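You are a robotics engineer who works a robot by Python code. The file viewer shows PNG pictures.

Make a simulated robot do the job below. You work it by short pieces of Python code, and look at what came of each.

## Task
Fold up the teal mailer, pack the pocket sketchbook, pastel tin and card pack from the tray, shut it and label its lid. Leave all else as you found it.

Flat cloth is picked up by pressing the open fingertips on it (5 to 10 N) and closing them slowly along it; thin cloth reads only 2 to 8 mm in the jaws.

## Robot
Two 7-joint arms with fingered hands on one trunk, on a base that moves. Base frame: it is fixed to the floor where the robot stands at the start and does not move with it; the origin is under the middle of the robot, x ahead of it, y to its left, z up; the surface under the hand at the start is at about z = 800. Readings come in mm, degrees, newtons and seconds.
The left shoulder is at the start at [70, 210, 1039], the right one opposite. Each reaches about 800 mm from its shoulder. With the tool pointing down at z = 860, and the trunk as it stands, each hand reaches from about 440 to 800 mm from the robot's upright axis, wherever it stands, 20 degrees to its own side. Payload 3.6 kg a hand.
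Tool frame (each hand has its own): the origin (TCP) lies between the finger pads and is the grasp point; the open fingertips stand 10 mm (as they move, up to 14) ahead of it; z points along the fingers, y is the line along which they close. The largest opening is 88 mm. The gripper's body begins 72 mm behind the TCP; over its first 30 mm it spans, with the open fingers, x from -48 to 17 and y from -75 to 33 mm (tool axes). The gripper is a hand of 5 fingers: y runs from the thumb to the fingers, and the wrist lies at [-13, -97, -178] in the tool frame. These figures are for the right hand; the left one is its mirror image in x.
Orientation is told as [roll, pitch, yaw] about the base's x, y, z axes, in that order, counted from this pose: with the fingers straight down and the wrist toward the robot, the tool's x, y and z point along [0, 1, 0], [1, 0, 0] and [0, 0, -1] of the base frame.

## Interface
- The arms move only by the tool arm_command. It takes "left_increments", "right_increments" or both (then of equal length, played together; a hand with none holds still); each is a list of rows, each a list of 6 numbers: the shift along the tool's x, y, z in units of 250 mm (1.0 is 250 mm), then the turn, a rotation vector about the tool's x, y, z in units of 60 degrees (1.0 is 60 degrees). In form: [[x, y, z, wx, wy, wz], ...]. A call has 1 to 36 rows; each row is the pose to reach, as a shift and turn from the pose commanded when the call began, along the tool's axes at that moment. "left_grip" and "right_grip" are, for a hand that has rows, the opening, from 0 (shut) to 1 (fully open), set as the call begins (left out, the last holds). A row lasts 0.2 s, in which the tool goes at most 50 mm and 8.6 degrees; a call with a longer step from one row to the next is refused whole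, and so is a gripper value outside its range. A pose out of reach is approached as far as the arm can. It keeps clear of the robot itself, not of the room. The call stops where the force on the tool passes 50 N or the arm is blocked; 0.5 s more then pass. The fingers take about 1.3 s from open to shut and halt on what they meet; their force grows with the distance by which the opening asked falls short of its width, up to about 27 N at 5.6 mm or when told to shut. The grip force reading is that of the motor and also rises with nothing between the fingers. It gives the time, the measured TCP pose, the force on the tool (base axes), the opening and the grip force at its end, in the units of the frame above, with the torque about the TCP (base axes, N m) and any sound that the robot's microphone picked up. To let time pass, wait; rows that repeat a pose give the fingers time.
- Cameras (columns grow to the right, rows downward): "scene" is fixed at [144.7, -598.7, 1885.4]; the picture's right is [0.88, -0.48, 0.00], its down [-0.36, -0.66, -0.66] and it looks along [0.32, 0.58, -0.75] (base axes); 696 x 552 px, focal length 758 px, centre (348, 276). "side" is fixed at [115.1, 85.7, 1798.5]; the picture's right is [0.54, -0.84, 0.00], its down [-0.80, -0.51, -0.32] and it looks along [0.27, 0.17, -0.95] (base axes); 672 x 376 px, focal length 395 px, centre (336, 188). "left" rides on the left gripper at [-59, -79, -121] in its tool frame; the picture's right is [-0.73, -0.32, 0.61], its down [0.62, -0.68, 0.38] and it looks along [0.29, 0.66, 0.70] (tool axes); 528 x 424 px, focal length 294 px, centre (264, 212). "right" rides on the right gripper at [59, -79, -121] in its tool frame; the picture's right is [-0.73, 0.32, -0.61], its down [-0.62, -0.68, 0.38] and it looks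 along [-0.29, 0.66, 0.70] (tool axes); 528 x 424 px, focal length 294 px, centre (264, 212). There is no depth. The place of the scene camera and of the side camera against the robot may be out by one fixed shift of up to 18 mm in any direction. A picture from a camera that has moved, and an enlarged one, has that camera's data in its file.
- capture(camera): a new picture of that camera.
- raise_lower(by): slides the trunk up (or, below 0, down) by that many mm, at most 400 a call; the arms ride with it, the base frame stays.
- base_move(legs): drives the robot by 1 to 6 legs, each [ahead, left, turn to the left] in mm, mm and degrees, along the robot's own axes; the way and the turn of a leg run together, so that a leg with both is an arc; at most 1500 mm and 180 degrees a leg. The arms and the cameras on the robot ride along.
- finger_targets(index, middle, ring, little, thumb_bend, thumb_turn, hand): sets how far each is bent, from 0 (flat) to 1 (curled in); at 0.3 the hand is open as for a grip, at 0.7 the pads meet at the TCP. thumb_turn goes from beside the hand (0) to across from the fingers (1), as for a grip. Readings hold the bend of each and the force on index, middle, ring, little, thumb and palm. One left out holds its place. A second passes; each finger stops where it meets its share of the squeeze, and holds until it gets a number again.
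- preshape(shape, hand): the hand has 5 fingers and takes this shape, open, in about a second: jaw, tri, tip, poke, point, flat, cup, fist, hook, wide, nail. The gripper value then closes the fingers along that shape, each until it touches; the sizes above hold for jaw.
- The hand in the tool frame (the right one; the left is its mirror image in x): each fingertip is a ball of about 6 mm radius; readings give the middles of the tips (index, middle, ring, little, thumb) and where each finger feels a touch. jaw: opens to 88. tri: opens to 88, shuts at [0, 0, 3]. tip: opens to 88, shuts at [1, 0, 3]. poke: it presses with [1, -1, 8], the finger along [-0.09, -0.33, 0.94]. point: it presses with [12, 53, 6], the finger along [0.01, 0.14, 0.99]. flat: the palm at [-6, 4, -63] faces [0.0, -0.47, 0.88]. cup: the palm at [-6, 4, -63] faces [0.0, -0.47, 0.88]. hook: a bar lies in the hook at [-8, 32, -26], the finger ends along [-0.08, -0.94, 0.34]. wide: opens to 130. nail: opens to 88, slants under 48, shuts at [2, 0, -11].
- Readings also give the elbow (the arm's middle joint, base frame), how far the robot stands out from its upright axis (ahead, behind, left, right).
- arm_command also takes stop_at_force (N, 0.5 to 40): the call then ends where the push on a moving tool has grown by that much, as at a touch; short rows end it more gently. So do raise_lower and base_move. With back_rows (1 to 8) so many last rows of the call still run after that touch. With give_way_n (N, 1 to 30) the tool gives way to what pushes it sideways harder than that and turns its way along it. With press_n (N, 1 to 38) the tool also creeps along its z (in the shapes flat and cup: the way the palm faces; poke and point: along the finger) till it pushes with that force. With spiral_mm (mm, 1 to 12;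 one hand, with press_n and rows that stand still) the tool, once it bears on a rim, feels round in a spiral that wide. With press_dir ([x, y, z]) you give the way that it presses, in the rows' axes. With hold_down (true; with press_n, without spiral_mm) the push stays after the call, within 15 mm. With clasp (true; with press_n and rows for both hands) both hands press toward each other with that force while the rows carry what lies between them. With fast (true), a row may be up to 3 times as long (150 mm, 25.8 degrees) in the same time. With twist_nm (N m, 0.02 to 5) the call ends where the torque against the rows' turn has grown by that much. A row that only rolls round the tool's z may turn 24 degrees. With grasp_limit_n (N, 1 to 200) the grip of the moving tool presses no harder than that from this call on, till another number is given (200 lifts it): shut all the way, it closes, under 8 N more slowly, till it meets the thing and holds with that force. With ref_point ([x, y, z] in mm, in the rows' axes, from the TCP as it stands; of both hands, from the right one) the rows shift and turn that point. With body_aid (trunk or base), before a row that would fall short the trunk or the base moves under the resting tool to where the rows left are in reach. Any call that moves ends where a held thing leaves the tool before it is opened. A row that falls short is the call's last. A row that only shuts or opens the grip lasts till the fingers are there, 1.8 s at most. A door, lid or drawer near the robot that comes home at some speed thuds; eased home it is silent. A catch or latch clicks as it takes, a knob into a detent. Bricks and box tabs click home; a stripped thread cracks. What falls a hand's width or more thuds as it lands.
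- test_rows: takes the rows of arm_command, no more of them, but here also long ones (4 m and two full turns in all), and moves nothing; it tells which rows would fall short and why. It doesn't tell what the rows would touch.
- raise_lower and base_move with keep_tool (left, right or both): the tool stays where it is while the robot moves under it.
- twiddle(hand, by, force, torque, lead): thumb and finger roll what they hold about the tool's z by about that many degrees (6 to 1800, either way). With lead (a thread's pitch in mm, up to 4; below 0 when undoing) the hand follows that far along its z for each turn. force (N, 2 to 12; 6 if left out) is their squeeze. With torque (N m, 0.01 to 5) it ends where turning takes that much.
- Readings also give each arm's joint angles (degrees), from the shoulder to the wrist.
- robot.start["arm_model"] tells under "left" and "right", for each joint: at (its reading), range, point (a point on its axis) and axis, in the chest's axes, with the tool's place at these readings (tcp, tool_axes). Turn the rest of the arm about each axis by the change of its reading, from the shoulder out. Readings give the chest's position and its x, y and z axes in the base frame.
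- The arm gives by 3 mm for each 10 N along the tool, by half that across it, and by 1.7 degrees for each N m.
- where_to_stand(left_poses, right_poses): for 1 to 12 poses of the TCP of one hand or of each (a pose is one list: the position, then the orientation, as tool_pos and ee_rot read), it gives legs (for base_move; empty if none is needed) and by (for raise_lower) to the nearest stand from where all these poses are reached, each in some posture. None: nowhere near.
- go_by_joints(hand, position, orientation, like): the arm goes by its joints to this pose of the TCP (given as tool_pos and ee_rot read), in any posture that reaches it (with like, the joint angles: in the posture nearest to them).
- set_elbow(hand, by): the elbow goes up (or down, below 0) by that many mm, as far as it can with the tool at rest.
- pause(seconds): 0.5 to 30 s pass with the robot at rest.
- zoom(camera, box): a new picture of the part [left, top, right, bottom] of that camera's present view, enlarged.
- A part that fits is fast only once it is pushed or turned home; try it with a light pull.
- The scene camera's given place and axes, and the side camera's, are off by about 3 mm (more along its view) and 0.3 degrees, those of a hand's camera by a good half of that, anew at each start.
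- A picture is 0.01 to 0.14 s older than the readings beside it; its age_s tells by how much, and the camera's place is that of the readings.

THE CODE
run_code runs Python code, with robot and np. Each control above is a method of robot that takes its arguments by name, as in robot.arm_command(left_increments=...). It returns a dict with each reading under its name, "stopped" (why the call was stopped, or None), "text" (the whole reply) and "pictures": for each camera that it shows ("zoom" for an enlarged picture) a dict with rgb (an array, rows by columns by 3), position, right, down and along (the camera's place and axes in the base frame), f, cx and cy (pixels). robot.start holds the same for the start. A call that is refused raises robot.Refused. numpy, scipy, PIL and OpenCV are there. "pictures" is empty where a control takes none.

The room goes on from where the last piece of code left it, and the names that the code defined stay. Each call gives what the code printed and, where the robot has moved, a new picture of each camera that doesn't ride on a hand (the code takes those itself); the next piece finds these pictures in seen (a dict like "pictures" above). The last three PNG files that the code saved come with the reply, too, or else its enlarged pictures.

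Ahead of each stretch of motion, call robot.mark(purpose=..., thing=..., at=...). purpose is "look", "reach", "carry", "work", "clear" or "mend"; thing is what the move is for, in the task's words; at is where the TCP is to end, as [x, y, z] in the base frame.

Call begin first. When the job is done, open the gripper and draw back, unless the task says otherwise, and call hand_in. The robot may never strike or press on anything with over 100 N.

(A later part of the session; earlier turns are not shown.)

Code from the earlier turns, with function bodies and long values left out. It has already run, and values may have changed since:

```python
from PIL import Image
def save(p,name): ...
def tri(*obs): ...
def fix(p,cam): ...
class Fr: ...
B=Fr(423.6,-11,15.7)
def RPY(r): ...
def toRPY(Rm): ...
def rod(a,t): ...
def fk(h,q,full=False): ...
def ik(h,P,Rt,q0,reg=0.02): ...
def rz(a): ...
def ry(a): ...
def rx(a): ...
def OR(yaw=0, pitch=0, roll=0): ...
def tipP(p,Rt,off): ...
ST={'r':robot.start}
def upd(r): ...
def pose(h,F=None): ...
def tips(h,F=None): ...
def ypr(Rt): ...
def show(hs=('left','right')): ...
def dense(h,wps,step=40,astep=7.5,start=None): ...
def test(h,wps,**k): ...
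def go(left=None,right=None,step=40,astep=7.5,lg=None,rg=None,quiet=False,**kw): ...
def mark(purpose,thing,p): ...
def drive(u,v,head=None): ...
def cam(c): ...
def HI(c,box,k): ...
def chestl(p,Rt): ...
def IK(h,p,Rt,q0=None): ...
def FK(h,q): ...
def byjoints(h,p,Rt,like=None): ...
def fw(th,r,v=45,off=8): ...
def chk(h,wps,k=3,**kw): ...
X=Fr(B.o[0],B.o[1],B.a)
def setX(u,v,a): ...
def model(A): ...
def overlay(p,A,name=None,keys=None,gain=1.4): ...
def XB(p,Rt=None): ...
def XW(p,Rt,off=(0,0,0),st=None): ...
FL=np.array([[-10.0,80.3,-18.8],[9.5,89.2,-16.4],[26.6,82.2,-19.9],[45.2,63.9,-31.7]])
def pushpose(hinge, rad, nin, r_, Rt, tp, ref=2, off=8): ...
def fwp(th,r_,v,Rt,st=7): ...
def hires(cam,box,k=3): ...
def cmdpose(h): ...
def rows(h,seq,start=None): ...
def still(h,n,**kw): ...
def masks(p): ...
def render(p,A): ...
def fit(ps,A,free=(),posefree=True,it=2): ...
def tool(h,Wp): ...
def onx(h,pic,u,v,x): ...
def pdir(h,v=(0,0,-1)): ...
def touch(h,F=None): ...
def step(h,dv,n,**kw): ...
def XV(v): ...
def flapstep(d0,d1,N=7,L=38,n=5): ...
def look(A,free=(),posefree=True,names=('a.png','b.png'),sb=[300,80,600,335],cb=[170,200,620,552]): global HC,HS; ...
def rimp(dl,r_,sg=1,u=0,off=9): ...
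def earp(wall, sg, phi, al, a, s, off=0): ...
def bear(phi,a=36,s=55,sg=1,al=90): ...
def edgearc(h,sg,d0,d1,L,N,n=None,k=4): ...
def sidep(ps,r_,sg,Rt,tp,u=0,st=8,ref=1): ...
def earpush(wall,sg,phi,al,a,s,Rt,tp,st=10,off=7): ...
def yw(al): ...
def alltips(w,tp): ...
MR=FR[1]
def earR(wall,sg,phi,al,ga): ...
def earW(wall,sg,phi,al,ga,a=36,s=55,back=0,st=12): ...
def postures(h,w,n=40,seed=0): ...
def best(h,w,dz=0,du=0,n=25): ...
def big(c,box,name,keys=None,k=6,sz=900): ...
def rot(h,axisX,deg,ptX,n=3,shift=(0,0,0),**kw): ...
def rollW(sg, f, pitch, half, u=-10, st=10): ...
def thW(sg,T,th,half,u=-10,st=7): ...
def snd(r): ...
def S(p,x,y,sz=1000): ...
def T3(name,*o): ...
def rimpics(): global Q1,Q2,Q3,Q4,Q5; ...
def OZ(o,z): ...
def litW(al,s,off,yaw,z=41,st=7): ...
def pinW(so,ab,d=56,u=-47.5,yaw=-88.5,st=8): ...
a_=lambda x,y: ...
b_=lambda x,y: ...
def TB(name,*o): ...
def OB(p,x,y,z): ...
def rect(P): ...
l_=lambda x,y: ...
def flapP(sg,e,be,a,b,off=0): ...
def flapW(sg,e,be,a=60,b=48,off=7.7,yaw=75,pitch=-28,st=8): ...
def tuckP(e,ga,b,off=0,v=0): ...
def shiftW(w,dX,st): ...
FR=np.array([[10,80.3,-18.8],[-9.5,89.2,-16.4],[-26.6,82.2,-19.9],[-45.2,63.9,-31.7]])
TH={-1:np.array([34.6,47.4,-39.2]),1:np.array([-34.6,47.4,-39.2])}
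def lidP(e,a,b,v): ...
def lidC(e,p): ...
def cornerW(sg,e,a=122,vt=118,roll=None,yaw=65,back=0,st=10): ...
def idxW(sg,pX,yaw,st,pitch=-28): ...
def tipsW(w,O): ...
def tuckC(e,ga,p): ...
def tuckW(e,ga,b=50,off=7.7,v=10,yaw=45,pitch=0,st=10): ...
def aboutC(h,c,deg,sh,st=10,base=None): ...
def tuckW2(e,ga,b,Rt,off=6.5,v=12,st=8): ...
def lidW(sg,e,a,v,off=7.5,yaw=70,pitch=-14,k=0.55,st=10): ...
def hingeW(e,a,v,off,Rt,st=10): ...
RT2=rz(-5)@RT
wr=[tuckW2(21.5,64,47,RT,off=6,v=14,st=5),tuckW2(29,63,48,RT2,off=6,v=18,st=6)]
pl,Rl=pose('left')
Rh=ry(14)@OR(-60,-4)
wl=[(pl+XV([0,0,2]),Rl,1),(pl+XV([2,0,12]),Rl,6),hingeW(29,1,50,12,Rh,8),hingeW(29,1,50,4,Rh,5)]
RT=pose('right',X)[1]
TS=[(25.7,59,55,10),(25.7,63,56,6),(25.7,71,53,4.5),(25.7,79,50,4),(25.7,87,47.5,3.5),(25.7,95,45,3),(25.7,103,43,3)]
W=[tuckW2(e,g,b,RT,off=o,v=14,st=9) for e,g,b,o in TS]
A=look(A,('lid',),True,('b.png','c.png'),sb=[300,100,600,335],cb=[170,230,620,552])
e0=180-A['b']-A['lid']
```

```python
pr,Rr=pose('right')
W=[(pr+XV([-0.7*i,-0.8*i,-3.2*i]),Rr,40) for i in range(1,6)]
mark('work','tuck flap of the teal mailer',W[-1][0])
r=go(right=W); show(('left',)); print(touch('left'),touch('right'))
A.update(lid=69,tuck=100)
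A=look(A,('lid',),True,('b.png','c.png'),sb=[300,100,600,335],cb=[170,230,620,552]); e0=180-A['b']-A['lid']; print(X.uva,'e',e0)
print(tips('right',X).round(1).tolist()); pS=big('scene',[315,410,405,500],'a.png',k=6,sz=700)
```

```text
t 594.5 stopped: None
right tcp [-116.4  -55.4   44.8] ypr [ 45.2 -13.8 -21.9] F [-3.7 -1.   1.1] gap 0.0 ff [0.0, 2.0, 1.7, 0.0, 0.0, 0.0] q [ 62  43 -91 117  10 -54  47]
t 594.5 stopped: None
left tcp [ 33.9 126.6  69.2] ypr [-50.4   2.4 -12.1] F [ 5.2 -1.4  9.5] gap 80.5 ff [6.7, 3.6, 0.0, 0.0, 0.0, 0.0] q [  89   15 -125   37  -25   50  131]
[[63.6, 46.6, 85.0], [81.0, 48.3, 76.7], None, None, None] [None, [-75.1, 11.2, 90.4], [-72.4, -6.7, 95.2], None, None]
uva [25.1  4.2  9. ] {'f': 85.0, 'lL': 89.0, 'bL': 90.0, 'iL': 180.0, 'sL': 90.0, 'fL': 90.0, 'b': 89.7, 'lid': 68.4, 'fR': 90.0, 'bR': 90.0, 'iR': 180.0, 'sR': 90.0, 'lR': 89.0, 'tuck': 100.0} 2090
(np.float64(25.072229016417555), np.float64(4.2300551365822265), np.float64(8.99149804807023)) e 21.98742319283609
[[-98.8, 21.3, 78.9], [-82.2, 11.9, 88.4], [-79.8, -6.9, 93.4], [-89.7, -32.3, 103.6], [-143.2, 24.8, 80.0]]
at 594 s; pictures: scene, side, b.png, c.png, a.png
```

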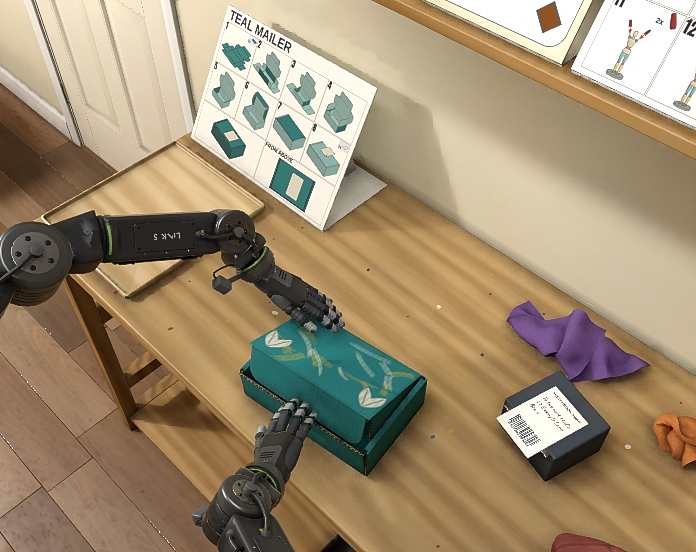

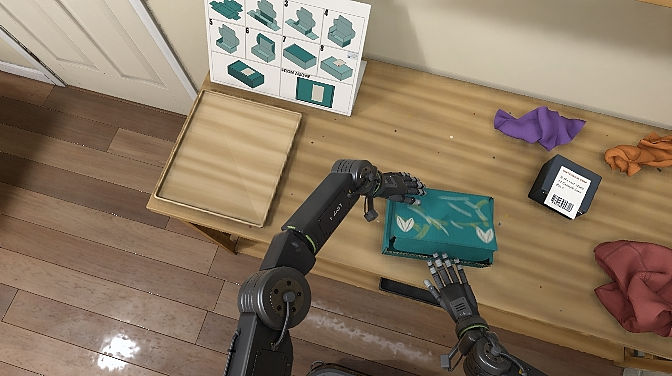

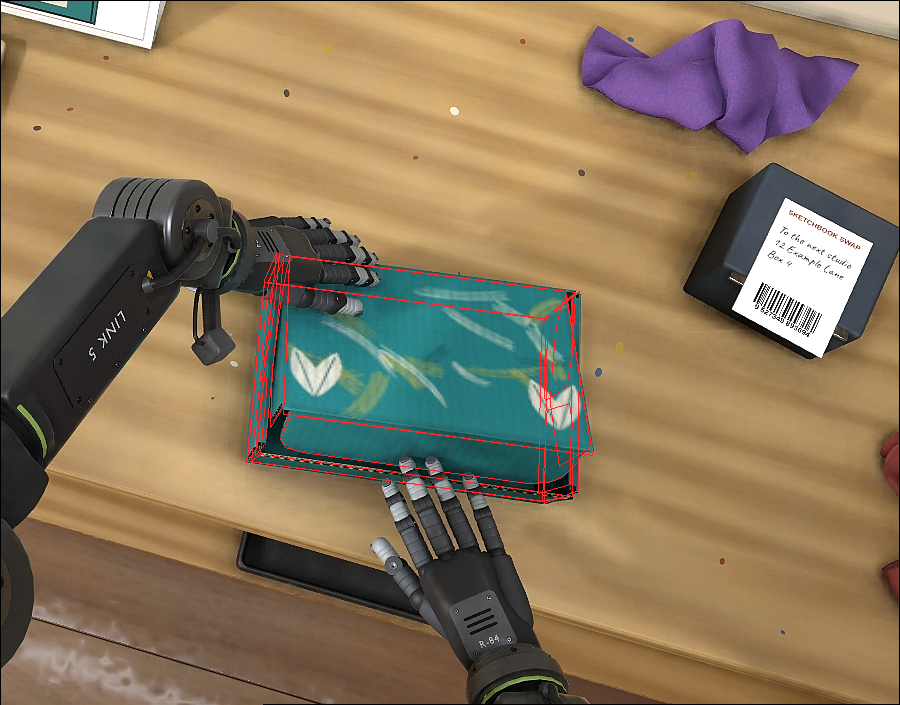

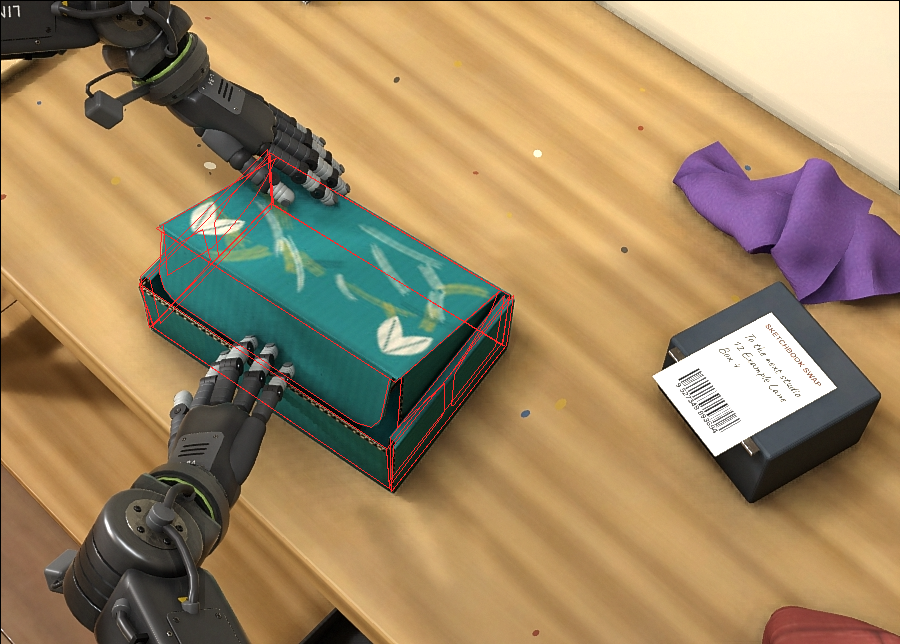

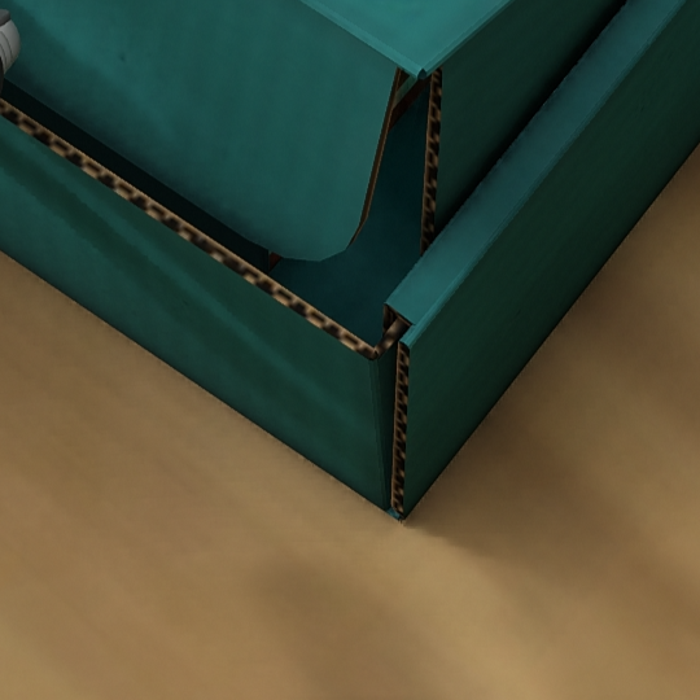

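```python
pr,Rr=pose('right')
W=[(pr+XV([-0.9*i,-1.5*i,-3.0*i]),Rr,40) for i in range(1,4)]
r=go(right=W); print(touch('right'))
pr,Rr=pose('right')
Rp=OR(38,-10)
def topW(e,a,v,off,st): return XW(lidP(e,a,-off,v),Rp,MR,st=st)
W=[(pr+XV([-9,0,0]),Rr,4.5),(pr+XV([-20,0,8]),Rr,14),XW(np.array([-92,-5,146.]),ry(-8)@OR(38,-12),MR,st=25),topW(19,128,-20,22,22)]
mark('reach','lid of the teal mailer',W[-1][0])
r=go(right=W); show(('left',))
A.update(lid=72,tuck=92)
A=look(A,('lid',),True,('b.png','c.png'),sb=[300,100,600,335],cb=[170,230,620,552]); e0=180-A['b']-A['lid']; print(X.uva,'e',e0)
print([lidC(e0,t).round().tolist() for t in tips('right',X)]); pS=big('scene',[315,410,405,500],'a.png',k=6,sz=700)
```

```text
t 595.8 stopped: None
right tcp [-118.   -59.8   38.3] ypr [ 45.3 -13.8 -21.8] F [-2.2  0.6  1.6] gap 0.0 ff [0.0, 2.8, 0.0, 0.0, 0.0, 0.1] q [ 61  44 -91 117   9 -53  47]
[None, [-78.4, 8.5, 80.0], None, None, None]
t 598.3 stopped: None
right tcp [-71.4 -77.9 106.3] ypr [47.  -9.7 -0.1] F [-0.5  0.5 -0.3] gap 0.0 ff [0.1, 0.0, 0.0, 0.0, 0.0, 0.1] q [ 84  47 -99 102  70 -32  17]
t 598.3 stopped: None
left tcp [ 33.5 127.6  66.7] ypr [-50.5   2.3 -12. ] F [2.7 1.1 9.6] gap 80.5 ff [3.8, 5.3, 0.1, 0.1, 0.0, 0.1] q [  89   15 -125   37  -25   50  131]
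uva [25.1  4.1  9.4] {'f': 85.0, 'lL': 89.0, 'bL': 90.0, 'iL': 180.0, 'sL': 90.0, 'fL': 90.0, 'b': 89.7, 'lid': 72.0, 'fR': 90.0, 'bR': 90.0, 'iR': 180.0, 'sR': 90.0, 'lR': 89.0, 'tuck': 92.0} 1865
(np.float64(25.130236169446185), np.float64(4.075555372524658), np.float64(9.362121842020633)) e 18.36320521268219
[[147.0, -19.0, -11.0], [128.0, -22.0, -20.0], [124.0, -27.0, -39.0], [131.0, -31.0, -67.0], [191.0, -18.0, -13.0]]
at 598 s; pictures: scene, side, b.png, c.png, a.png
```

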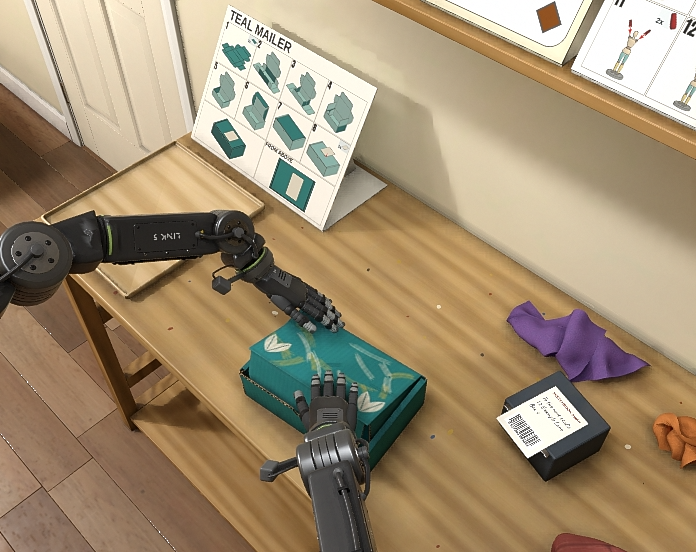

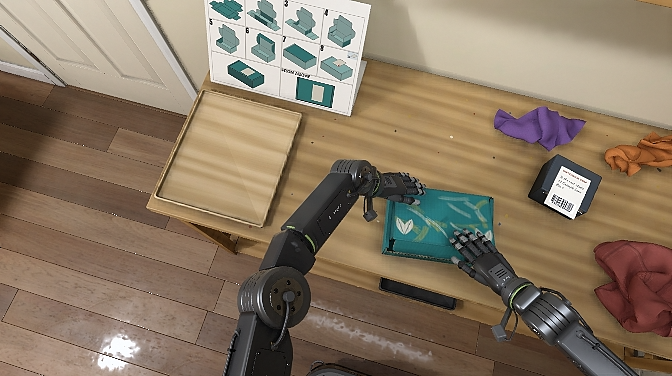

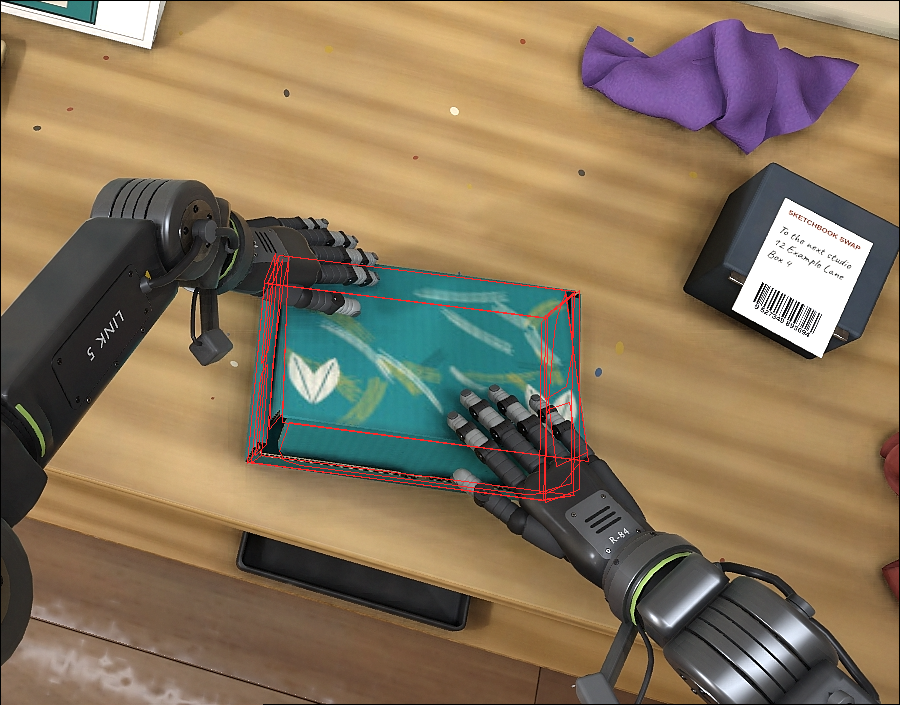

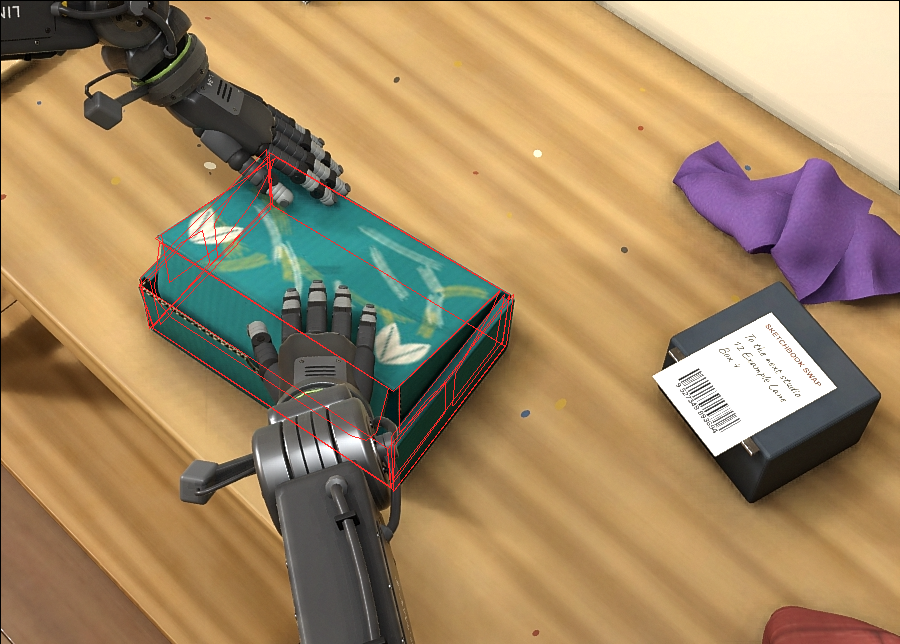

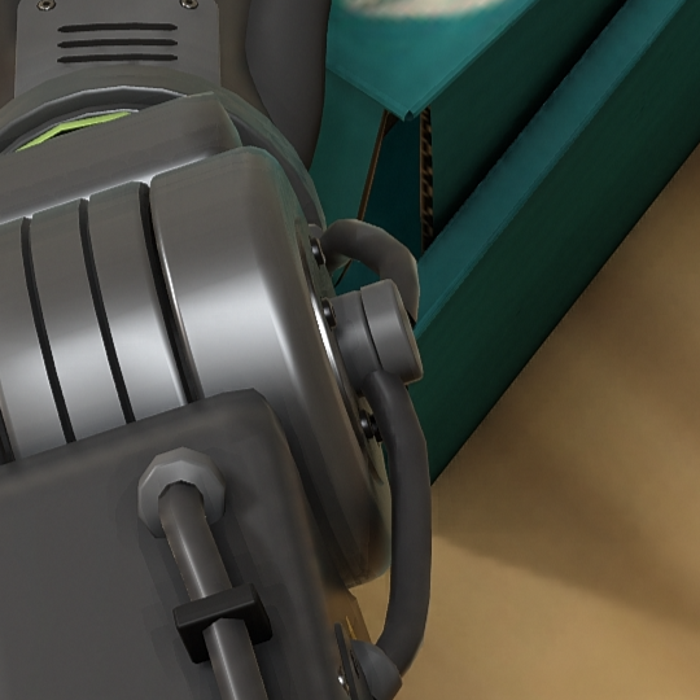

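```python
W=[topW(e,127,-20,o,8) for e,o in ((18,12),(14,9),(9,7),(4,5),(0,4),(-1.5,3))]
mark('work','lid of the teal mailer',W[-1][0])
r=go(right=W,stop_at_force=10); snd(r); show(('left',)); print(touch('right'),touch('left'))
A.update(lid=90,tuck=90)
A=look(A,('lid',),True,('b.png','c.png'),sb=[300,100,600,335],cb=[170,230,620,552]); e0=180-A['b']-A['lid']; print(X.uva,'e',e0)
print(tips('right',X).round(1).tolist()); save(cam('right'),'a.png')
```

```text
t 601.5 stopped: None
right tcp [-83.5 -78.5  43.7] ypr [ 46.8 -10.3  -0. ] F [-0.4 -2.1  2.8] gap 0.0 ff [0.0, 2.4, 0.0, 0.1, 0.0, 0.0] q [  77   46 -101  100   59  -26   23]
SOUND: []
t 601.5 stopped: None
left tcp [ 34.4 128.6  60.7] ypr [-50.5   2.7 -12.2] F [2.2 1.6 8. ] gap 0.0 ff [3.6, 5.7, 0.0, 0.0, 0.0, 0.0] q [  88   15 -125   36  -25   50  131]
[None, [-47.3, -18.5, 72.2], None, None, None] [[65.8, 47.2, 73.9], [82.5, 53.8, 72.1], None, None, None]
uva [23.4  4.1  9.7] {'f': 85.0, 'lL': 89.0, 'bL': 90.0, 'iL': 180.0, 'sL': 90.0, 'fL': 90.0, 'b': 89.7, 'lid': 94.3, 'fR': 90.0, 'bR': 90.0, 'iR': 180.0, 'sR': 90.0, 'lR': 89.0, 'tuck': 90.0} 2102
(np.float64(23.398494737160952), np.float64(4.093658925577696), np.float64(9.716410614149403)) e -3.9227793035422565
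[[-64.9, -9.5, 78.3], [-45.8, -18.9, 76.9], [-40.9, -38.0, 78.7], [-46.3, -65.9, 84.6], [-107.5, -12.1, 91.6]]
at 602 s; pictures: scene, side, b.png, c.png, a.png
```

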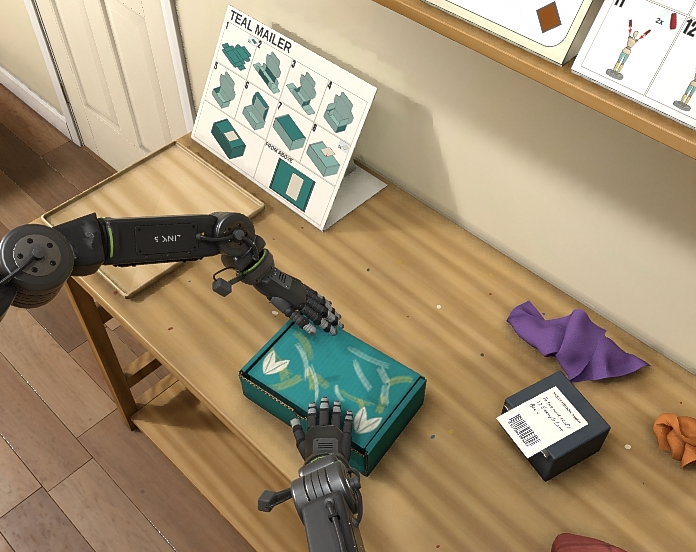

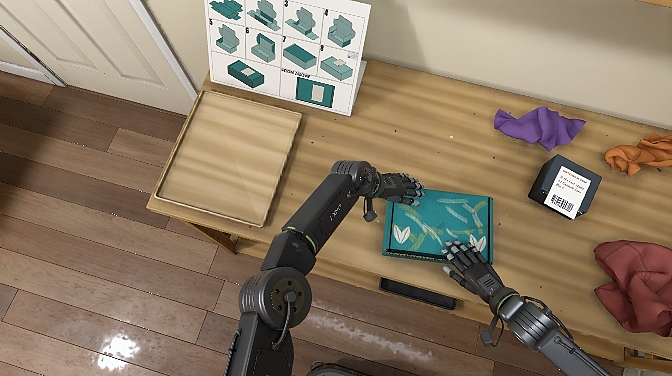

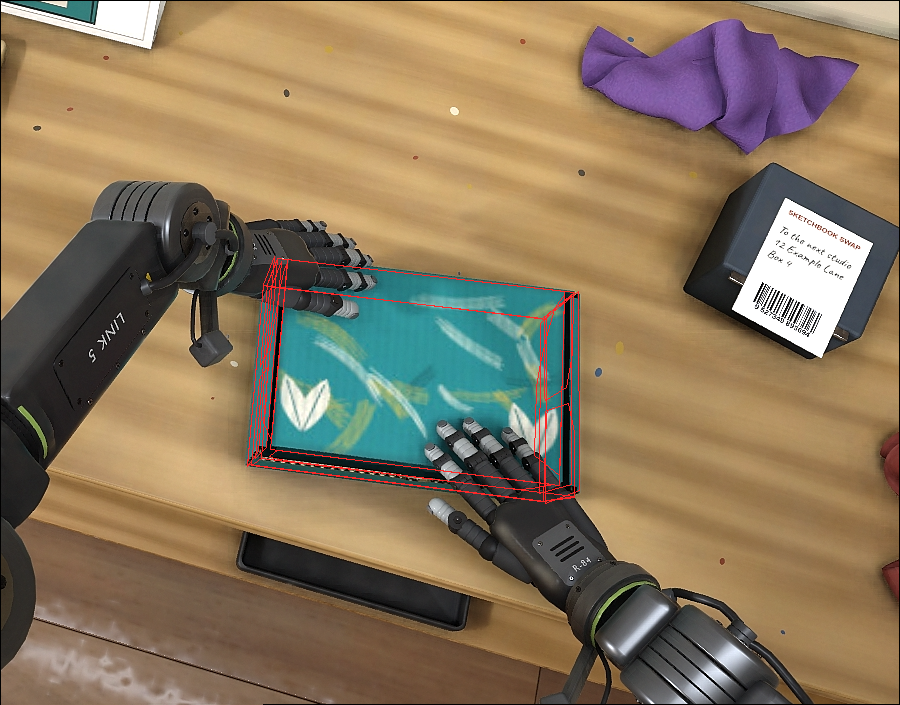

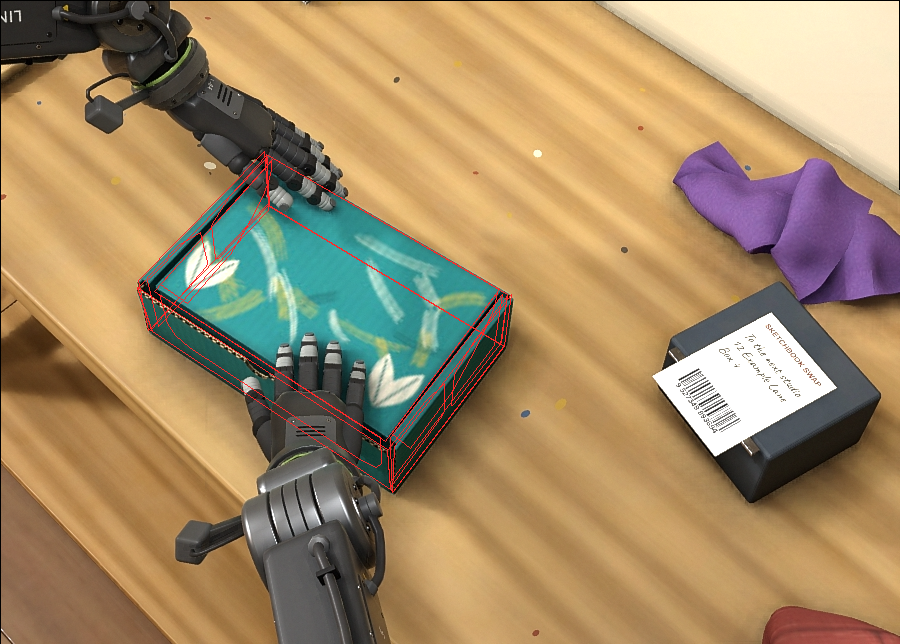

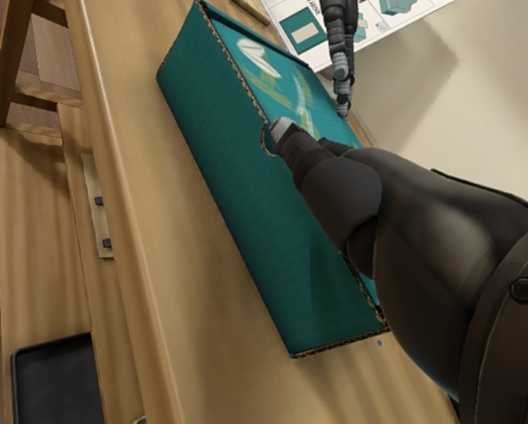

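```python
LC=big('scene',[488,362,618,492],'a.png',k=6); LS=big('side',[520,143,610,233],'b.png',k=6)
```

```text
at 602 s; pictures: a.png, b.png
```

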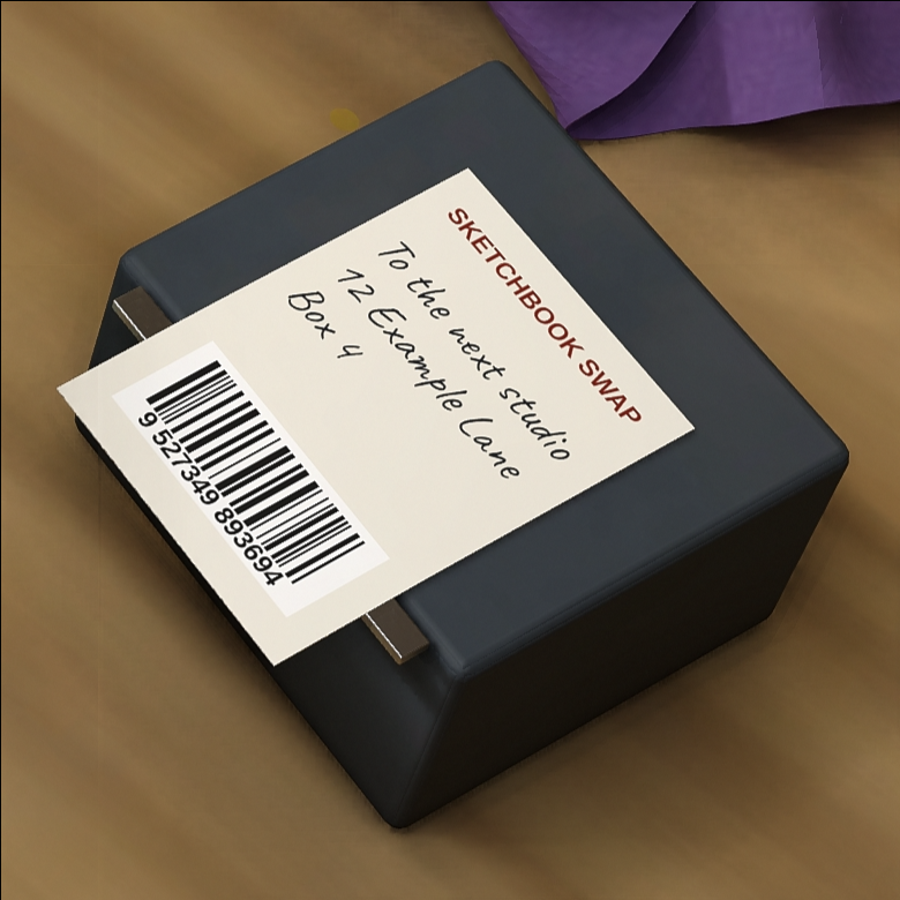

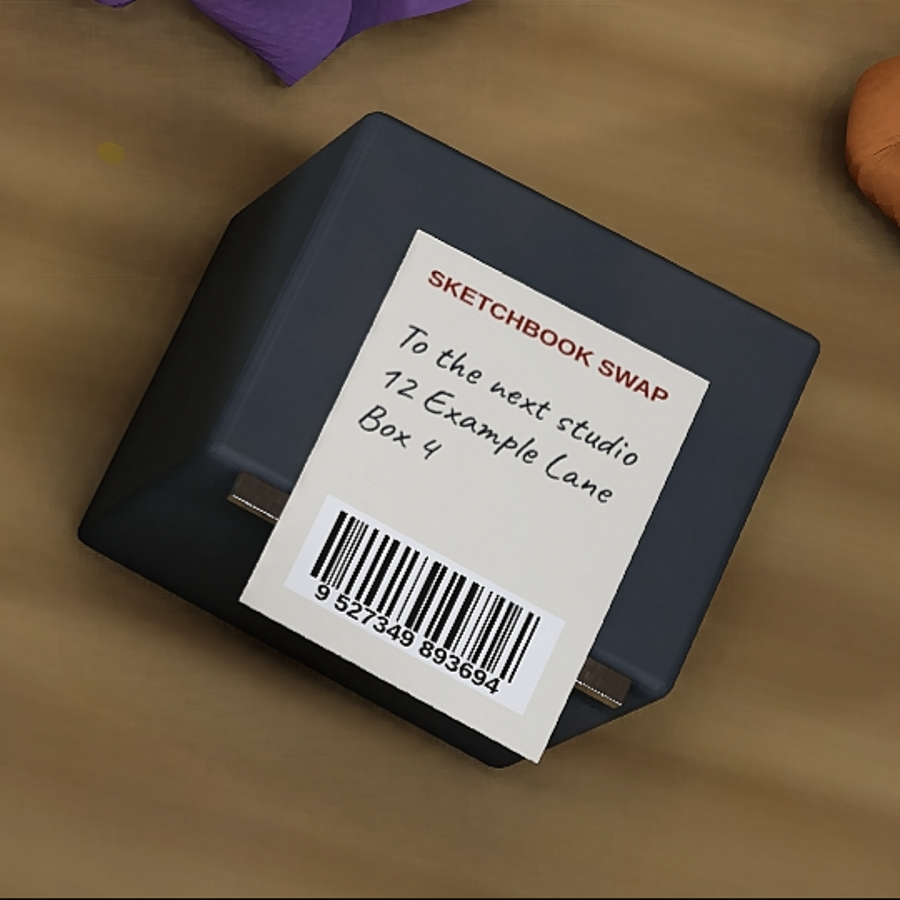

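```python
def tb(n,a,b):
    x,e=tri(S(LC,*a,900),S(LS,*b,900)); x=B.l(x); print(n,x.round(1),np.round(e,1)); return x
FLc=tb('FL',(57,388),(239,601)); FRc=tb('FR',(274,666),(538,764)); BRc=tb('BR',(695,429),(710,382)); BLc=tb('BL',(468,168),(418,229))
c=rect([FLc,FRc,BRc,BLc])
b1=tb('bar L',(112,302),(228,498)); b2=tb('bar R',(401,658),(620,705))
d1=tb('disp top BR',(848,458),(820,345)); d2=tb('disp top BL',(498,60),(376,111)); d3=tb('top FR',(456,672),(668,692)); d4=tb('top FL',(125,258),(213,450))
print('bottom FR',OB(LC,*S(LC,398,828,900)[1:],0).round(1),'bottom FL',OB(LS,*S(LS,78,538,900)[1:],0).round(1))
```

```text
FL [ 146.5 -226.9   75.4] [0.3 0.3]
FR [ 126.  -300.7   75.8] [0.4 0.4]
BR [ 236.5 -330.8   77.1] [0.4 0.4]
BL [ 256.8 -256.9   77. ] [0.3 0.3]
centre [ 191.4 -278.8   76.3] len1 76.6 dir -105.4 len2 114.5 dir -15.3
[[ 146.5 -226.9   75.4]
 [ 126.  -300.7   75.8]
 [ 236.5 -330.8   77.1]
 [ 256.8 -256.9   77. ]]
bar L [ 173.  -221.5   74.2] [0.5 0.5]
bar R [ 146.7 -318.3   75.5] [0.4 0.4]
disp top BR [ 255.9 -357.7   74.4] [0.4 0.4]
disp top BL [ 287.5 -244.1   74.8] [0.2 0.2]
top FR [ 152.5 -328.4   76.3] [0.1 0.1]
top FL [ 184.4 -216.5   73.9] [0.3 0.3]
bottom FR [ 155.8 -329.4    0. ] bottom FL [ 184.9 -216.8    0. ]
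at 602 s; pictures: none, as the robot has not moved
```

```python
LF=(FLc+FRc)/2; ang=-15.3; ld=np.array([np.cos(np.radians(ang)),np.sin(np.radians(ang)),0]); lv=np.array([-ld[1],ld[0],0])
def labW(s,dz,yaw=ang,pitch=-60,side=0,st=10):
    Rt=OR(yaw,pitch); return (LF+s*ld+side*lv+[0,0,dz]-Rt@np.array([0,0,3.]),Rt,st)
def boxdist(pB):
    x=X.l(B.w(pB)); d=np.maximum(np.abs(x-[0,0,38.5])-[87,125,38.5],0); return np.linalg.norm(d)
for yaw in (-15.3,-10):
  for s in (-35,-15,13):
    w=labW(s,3,yaw); P={n:w[0]+w[1]@np.array(o) for n,o in dict(cam=[59,-79,-121],wrist=[-13,-97,-178],body=[17,-75,-102]).items()}
    print(yaw,s,{n:(p.round().tolist(),round(boxdist(p))) for n,p in P.items()})
p,Rt=pose('right'); sh=np.array([-65,0,0])
path=[(p+[65,0,75],Rt,30),(np.array([45,-225,135.]),OR(5,-45),30),labW(-30,12,st=30),labW(13,3)]
q=None
ST0=dict(ST['r'])
seq=dense('right',[(w[0]+sh,w[1],w[2]) for w in path],30,7)
for pp,RR in seq:
    q,er,ea=IK('right',pp,RR,q)
    print((pp-sh).round(),q.round(),round(er,1),B.l(ST['r']['chest position'] if 'chest position' in ST['r'] else [0,0,0]).round() if False else '')
print([k for k in ST['r'].keys()])
print(OB(cam('side'),595,250,20).round(),OB(cam('side'),597,295,10).round())
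```

```text
-15.3 -35 {'cam': ([-24.0, -159.0, 72.0], 28), 'wrist': ([-99.0, -213.0, 85.0], 98), 'body': ([-17.0, -204.0, 66.0], 74)}
-15.3 -15 {'cam': ([-4.0, -164.0, 72.0], 36), 'wrist': ([-80.0, -218.0, 85.0], 93), 'body': ([2.0, -210.0, 66.0], 82)}
-15.3 13 {'cam': ([23.0, -172.0, 72.0], 48), 'wrist': ([-53.0, -226.0, 85.0], 93), 'body': ([29.0, -217.0, 66.0], 94)}
-10 -35 {'cam': ([-32.0, -171.0, 72.0], 38), 'wrist': ([-102.0, -232.0, 85.0], 115), 'body': ([-21.0, -215.0, 66.0], 84)}
-10 -15 {'cam': ([-13.0, -176.0, 72.0], 47), 'wrist': ([-83.0, -237.0, 85.0], 111), 'body': ([-2.0, -221.0, 66.0], 92)}
-10 13 {'cam': ([14.0, -184.0, 72.0], 58), 'wrist': ([-56.0, -244.0, 85.0], 112), 'body': ([25.0, -228.0, 66.0], 104)}
[-18. -79.  69.] [ 79.  47. -99. 102.  63. -29.  21.] 0.0 
[-18. -79.  94.] [ 81.  48. -97. 104.  66. -32.  20.] 0.0 
[-18. -79. 119.] [ 83.  49. -96. 106.  69. -35.  19.] 0.0 
[-11. -97. 121.] [ 79.  52. -92. 108.  57. -33.  28.] 0.0 
[  -3. -115.  123.] [ 73.  55. -87. 110.  45. -33.  37.] 0.0 
[   5. -133.  125.] [ 67.  58. -82. 112.  33. -33.  45.] 0.0 
[  13. -152.  127.] [ 61.  59. -76. 112.  22. -33.  54.] 0.0 
[  21. -170.  129.] [ 54.  60. -71. 113.  11. -34.  63.] 0.0 
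[  29. -188.  131.] [ 48.  60. -65. 112.  -0. -36.  71.] 0.0 
[  37. -207.  133.] [ 42.  59. -60. 111. -10. -38.  79.] 0.0 
[  45. -225.  135.] [ 38.  58. -56. 110. -20. -40.  86.] 0.0 
[  60. -233.  124.] [ 35.  53. -54. 105. -29. -43.  90.] 0.0 
[  75. -240.  112.] [ 33.  48. -53. 100. -39. -46.  94.] 0.0 
[  90. -248.  101.] [ 32.  43. -52.  93. -48. -49.  99.] 0.0 
[ 105. -255.   89.] [ 33.  37. -52.  85. -57. -52. 105.] 0.0 
[ 113. -257.   87.] [ 33.  36. -51.  82. -58. -50. 106.] 0.0 
[ 121. -260.   85.] [ 34.  35. -51.  79. -59. -49. 107.] 0.0 
[ 130. -262.   84.] [ 35.  34. -50.  76. -60. -48. 108.] 0.0 
[ 138. -264.   82.] [ 36.  32. -50.  74. -61. -46. 109.] 0.0 
[ 146. -267.   80.] [ 37.  31. -50.  70. -62. -45. 111.] 0.0 
['stopped', 'text', 'clock', 'left_tool_pos', 'left_ee_rot', 'left_wrist_force', 'left_still pressing with', 'left_wrist_torque', 'left_finger_gap', 'left_finger_force', 'left_shape', 'left_bend', 'left_finger forces', 'left_fingertips', 'left_touch', 'left_joint angles', 'left_elbow', 'right_tool_pos', 'right_ee_rot', 'right_wrist_force', 'right_wrist_torque', 'right_finger_gap', 'right_finger_force', 'right_shape', 'right_bend', 'right_finger forces', 'right_fingertips', 'right_touch', 'right_joint angles', 'right_elbow', "right joints allow a turn about the tool's z of", 'trunk travel left (down, up)', 'robot x, y, heading', 'stands out', 'chest position', 'chest axes', 'pictures']
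[  85. -388.   20.] [ -21. -408.   10.]
at 602 s; pictures: none, as the robot has not moved
```

```python
pl,Rl=pose('left'); pr,Rr=pose('right')
mark('clear','lid of the teal mailer',pr+[0,0,75])
r=go(left=[(pl+[0,0,14],Rl,7),(pl+XV([-25,25,45]),Rl,20)],right=[(pr+[0,0,14],Rr,7),(pr+[0,-25,80],Rr,25)])
mark('reach','label',labW(13,3)[0])
r=upd(robot.base_move(legs=[drive(-565,18)],keep_tool='left')); show()
r=upd(robot.preshape(shape='tri',hand='right'))
A=look(A,('lid','b'),True,None,sb=[300,100,600,335],cb=[170,230,620,552]); print(X.uva,'e',180-A['b']-A['lid'])
p1=big('scene',[225,300,445,490],'a.png',k=5); p2=big('side',[370,175,510,275],'b.png',k=6); print(np.array(r['right_fingertips']))
```

```text
t 603.2 stopped: None
left tcp [  2.6 147.2 104.4] ypr [-51.1   3.9 -12.1] F [1.7 0.4 0.5] gap 0.0 ff [0.0, 0.0, 0.0, 0.0, 0.1, 0.1] q [ 100   24 -129   58  -28   45  138]
right tcp [ -82.4 -104.5  124.4] ypr [46.9 -9.8 -0.1] F [-0.1  0.  -0.1] gap 0.0 ff [0.0, 0.1, 0.0, 0.0, 0.1, 0.0] q [  88   52 -101  106   74  -32   14]
t 605.4 stopped: None
left tcp [  2.2 147.7 104.8] ypr [-51.    3.9 -12.1] F [ 0.3 -0.3  0.2] gap 0.0 ff [0.0, 0.0, 0.0, 0.0, 0.0, 0.0] q [ 110   32 -136   84  -33   32  146]
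right tcp [-13.8 -99.1 124.7] ypr [46.9 -9.9 -0.2] F [-0.1  1.2 -1.1] gap 0.0 ff [0.1, 0.1, 0.0, 0.0, 0.0, 0.0] q [  88   52 -101  106   74  -32   14]
uva [14.1  0.7 12.7] {'f': 85.0, 'lL': 89.0, 'bL': 90.0, 'iL': 180.0, 'sL': 90.0, 'fL': 90.0, 'b': 88.4, 'lid': 103.4, 'fR': 90.0, 'bR': 90.0, 'iR': 180.0, 'sR': 90.0, 'lR': 89.0, 'tuck': 90.0} 2247
(np.float64(14.137398362009453), np.float64(0.7151880920518854), np.float64(12.745152084092418)) e -11.841365761904854
[[  6.8  46.9   2.6]
 [ -7.8  50.3   2.2]
 [-20.9  -6.2 -43. ]
 [-30.8  -6.2 -46.5]
 [  8.4 -43.1   3. ]]
at 606 s; pictures: scene, side, a.png, b.png
```

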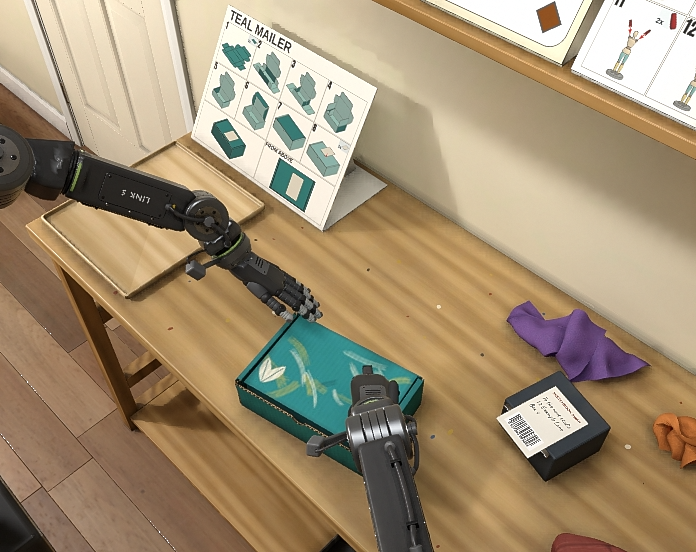

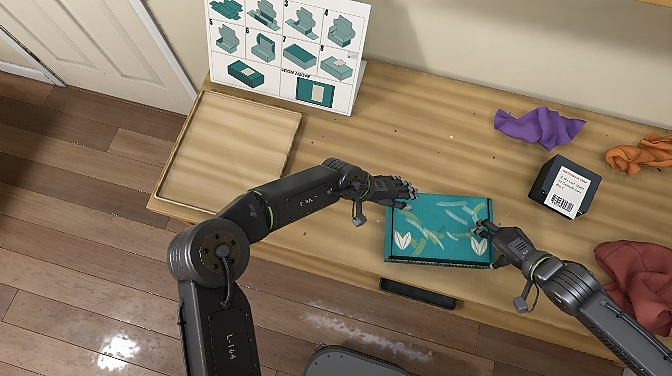

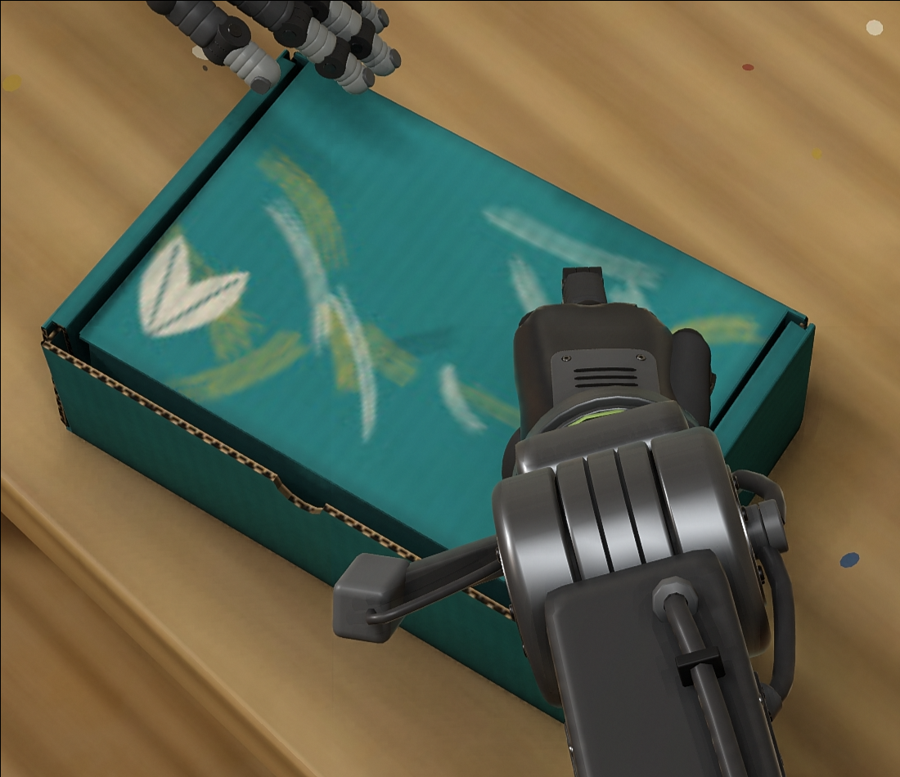

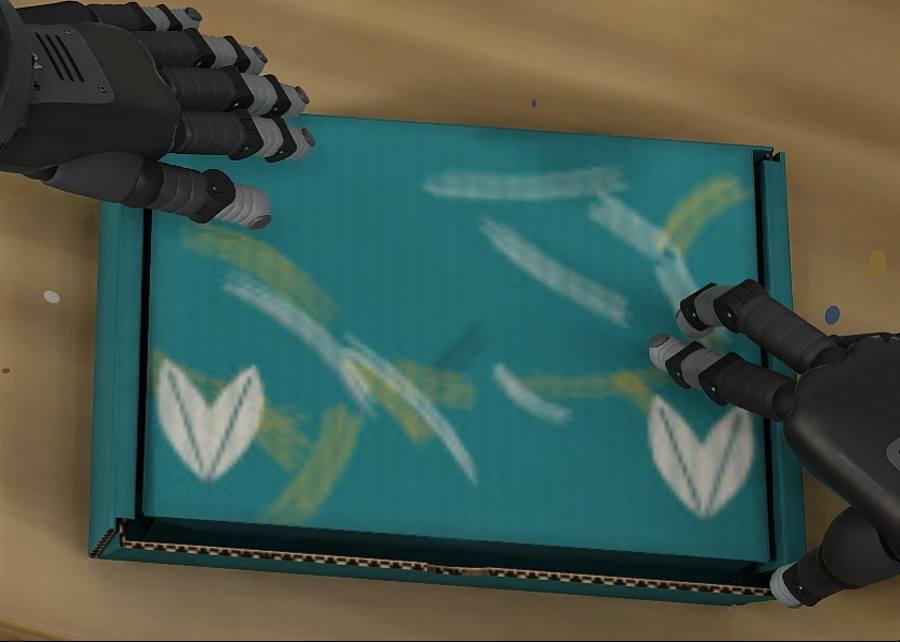

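```python
lidFL=T3('lid FL',S(p1,80,336,900),S(p2,143,514,900))
wFL=T3('wall top FL',S(p1,44,342,900),S(p2,122,545,900))
lidBR=T3('lid BR',S(p1,786,310,900),S(p2,755,146,900))
rimBR=T3('rim BR',S(p1,816,326,900),S(p2,785,153,900))
rimFL=T3('rim FL',S(p1,42,328,900),S(p2,107,527,900))
botFL=T3('bottom FL',S(p1,67,430,900),S(p2,89,557,900))
nl=T3('notch L',S(p1,273,476,900),S(p2,428,568,900)); nr=T3('notch R',S(p1,326,508,900),S(p2,490,572,900))
print('lid FR',OZ(S(p2,767,563,900),lidFL[2]),'bottom BR',OZ(S(p1,802,425,900),0),'wall top FR',OZ(S(p2,770,592,900),74))
```

```text
lid FL [-72.6 113.5  66.8] [0.3 0.3]
wall top FL [-84.8 121.3  71.5] [0.1 0.1]
lid BR [  81.2 -113.5   76.6] [1.1 1.1]
rim BR [  81.  -126.    74.7] [0. 0.]
rim FL [-78.8 126.9  69.3] [0.4 0.4]
bottom FL [-78.5 124.9  -4.4] [0.2 0.2]
notch L [-86.1  11.5  74.6] [0.2 0.2]
notch R [-85.3 -11.7  71.7] [0. 0.]
lid FR [ -74.1 -113.7   66.8] bottom BR [  82.3 -125.3    0. ] wall top FR [ -85.7 -111.5   74. ]
at 606 s; pictures: none, as the robot has not moved
```

```python
setX(*(np.r_[B.l(X.w([1.3,0.2,0]))[:2],X.uva[2]])); A.update(b=88,lid=93.5); print(X.uva)
yl=-13
path=[(np.array([45,-225,138.]),OR(5,-45),35),labW(-32,14,yl,st=30),labW(-14,3,yl,st=12)]
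test('right',path+[labW(13,3,yl)])
mark('reach','label',labW(13,3,yl)[0])
r=go(right=path,rg=0.36)
print(tips('right').round(1), np.array(r['right_fingertips']))
pR=cam('right'); save(pR,'a.png'); im=Image.open('a.png'); im.resize((1056,848),Image.BICUBIC).save('a.png')
q1=big('scene',[458,372,598,512],'b.png',k=6)
```

```text
(np.float64(15.361244668210631), np.float64(1.19705967120732), np.float64(12.745152084092418))
right 17 every row is in reach
right fingertips at the last pose, as now bent (base frame): [[663.0, -218.0, 920.0], [666.0, -233.0, 924.0], [598.0, -250.0, 897.0], [595.0, -260.0, 898.0], [618.0, -218.0, 842.0]]
t 609.6 stopped: None
right tcp [ 120.8 -260.2   80.4] ypr [-13.2 -60.    0.3] F [ 1.  -0.9 -0.2] gap 31.6 ff [0.0, 0.1, 0.0, 0.1, 0.0, 0.0] q [ 38  40 -60  81 -56 -51 113]
[[ 136.2 -256.2   97.7]
 [ 132.3 -271.1   98.2]
 [  73.3 -271.    97.9]
 [  66.6 -279.8  100.4]
 [ 111.1 -258.1   59.8]] [[  7.4  22.    3.6]
 [ -8.   22.2   2.9]
 [-21.1  -6.7 -46.8]
 [-31.2  -6.8 -52. ]
 [ -0.2 -22.8   1.7]]
at 610 s; pictures: scene, side, a.png, b.png
```

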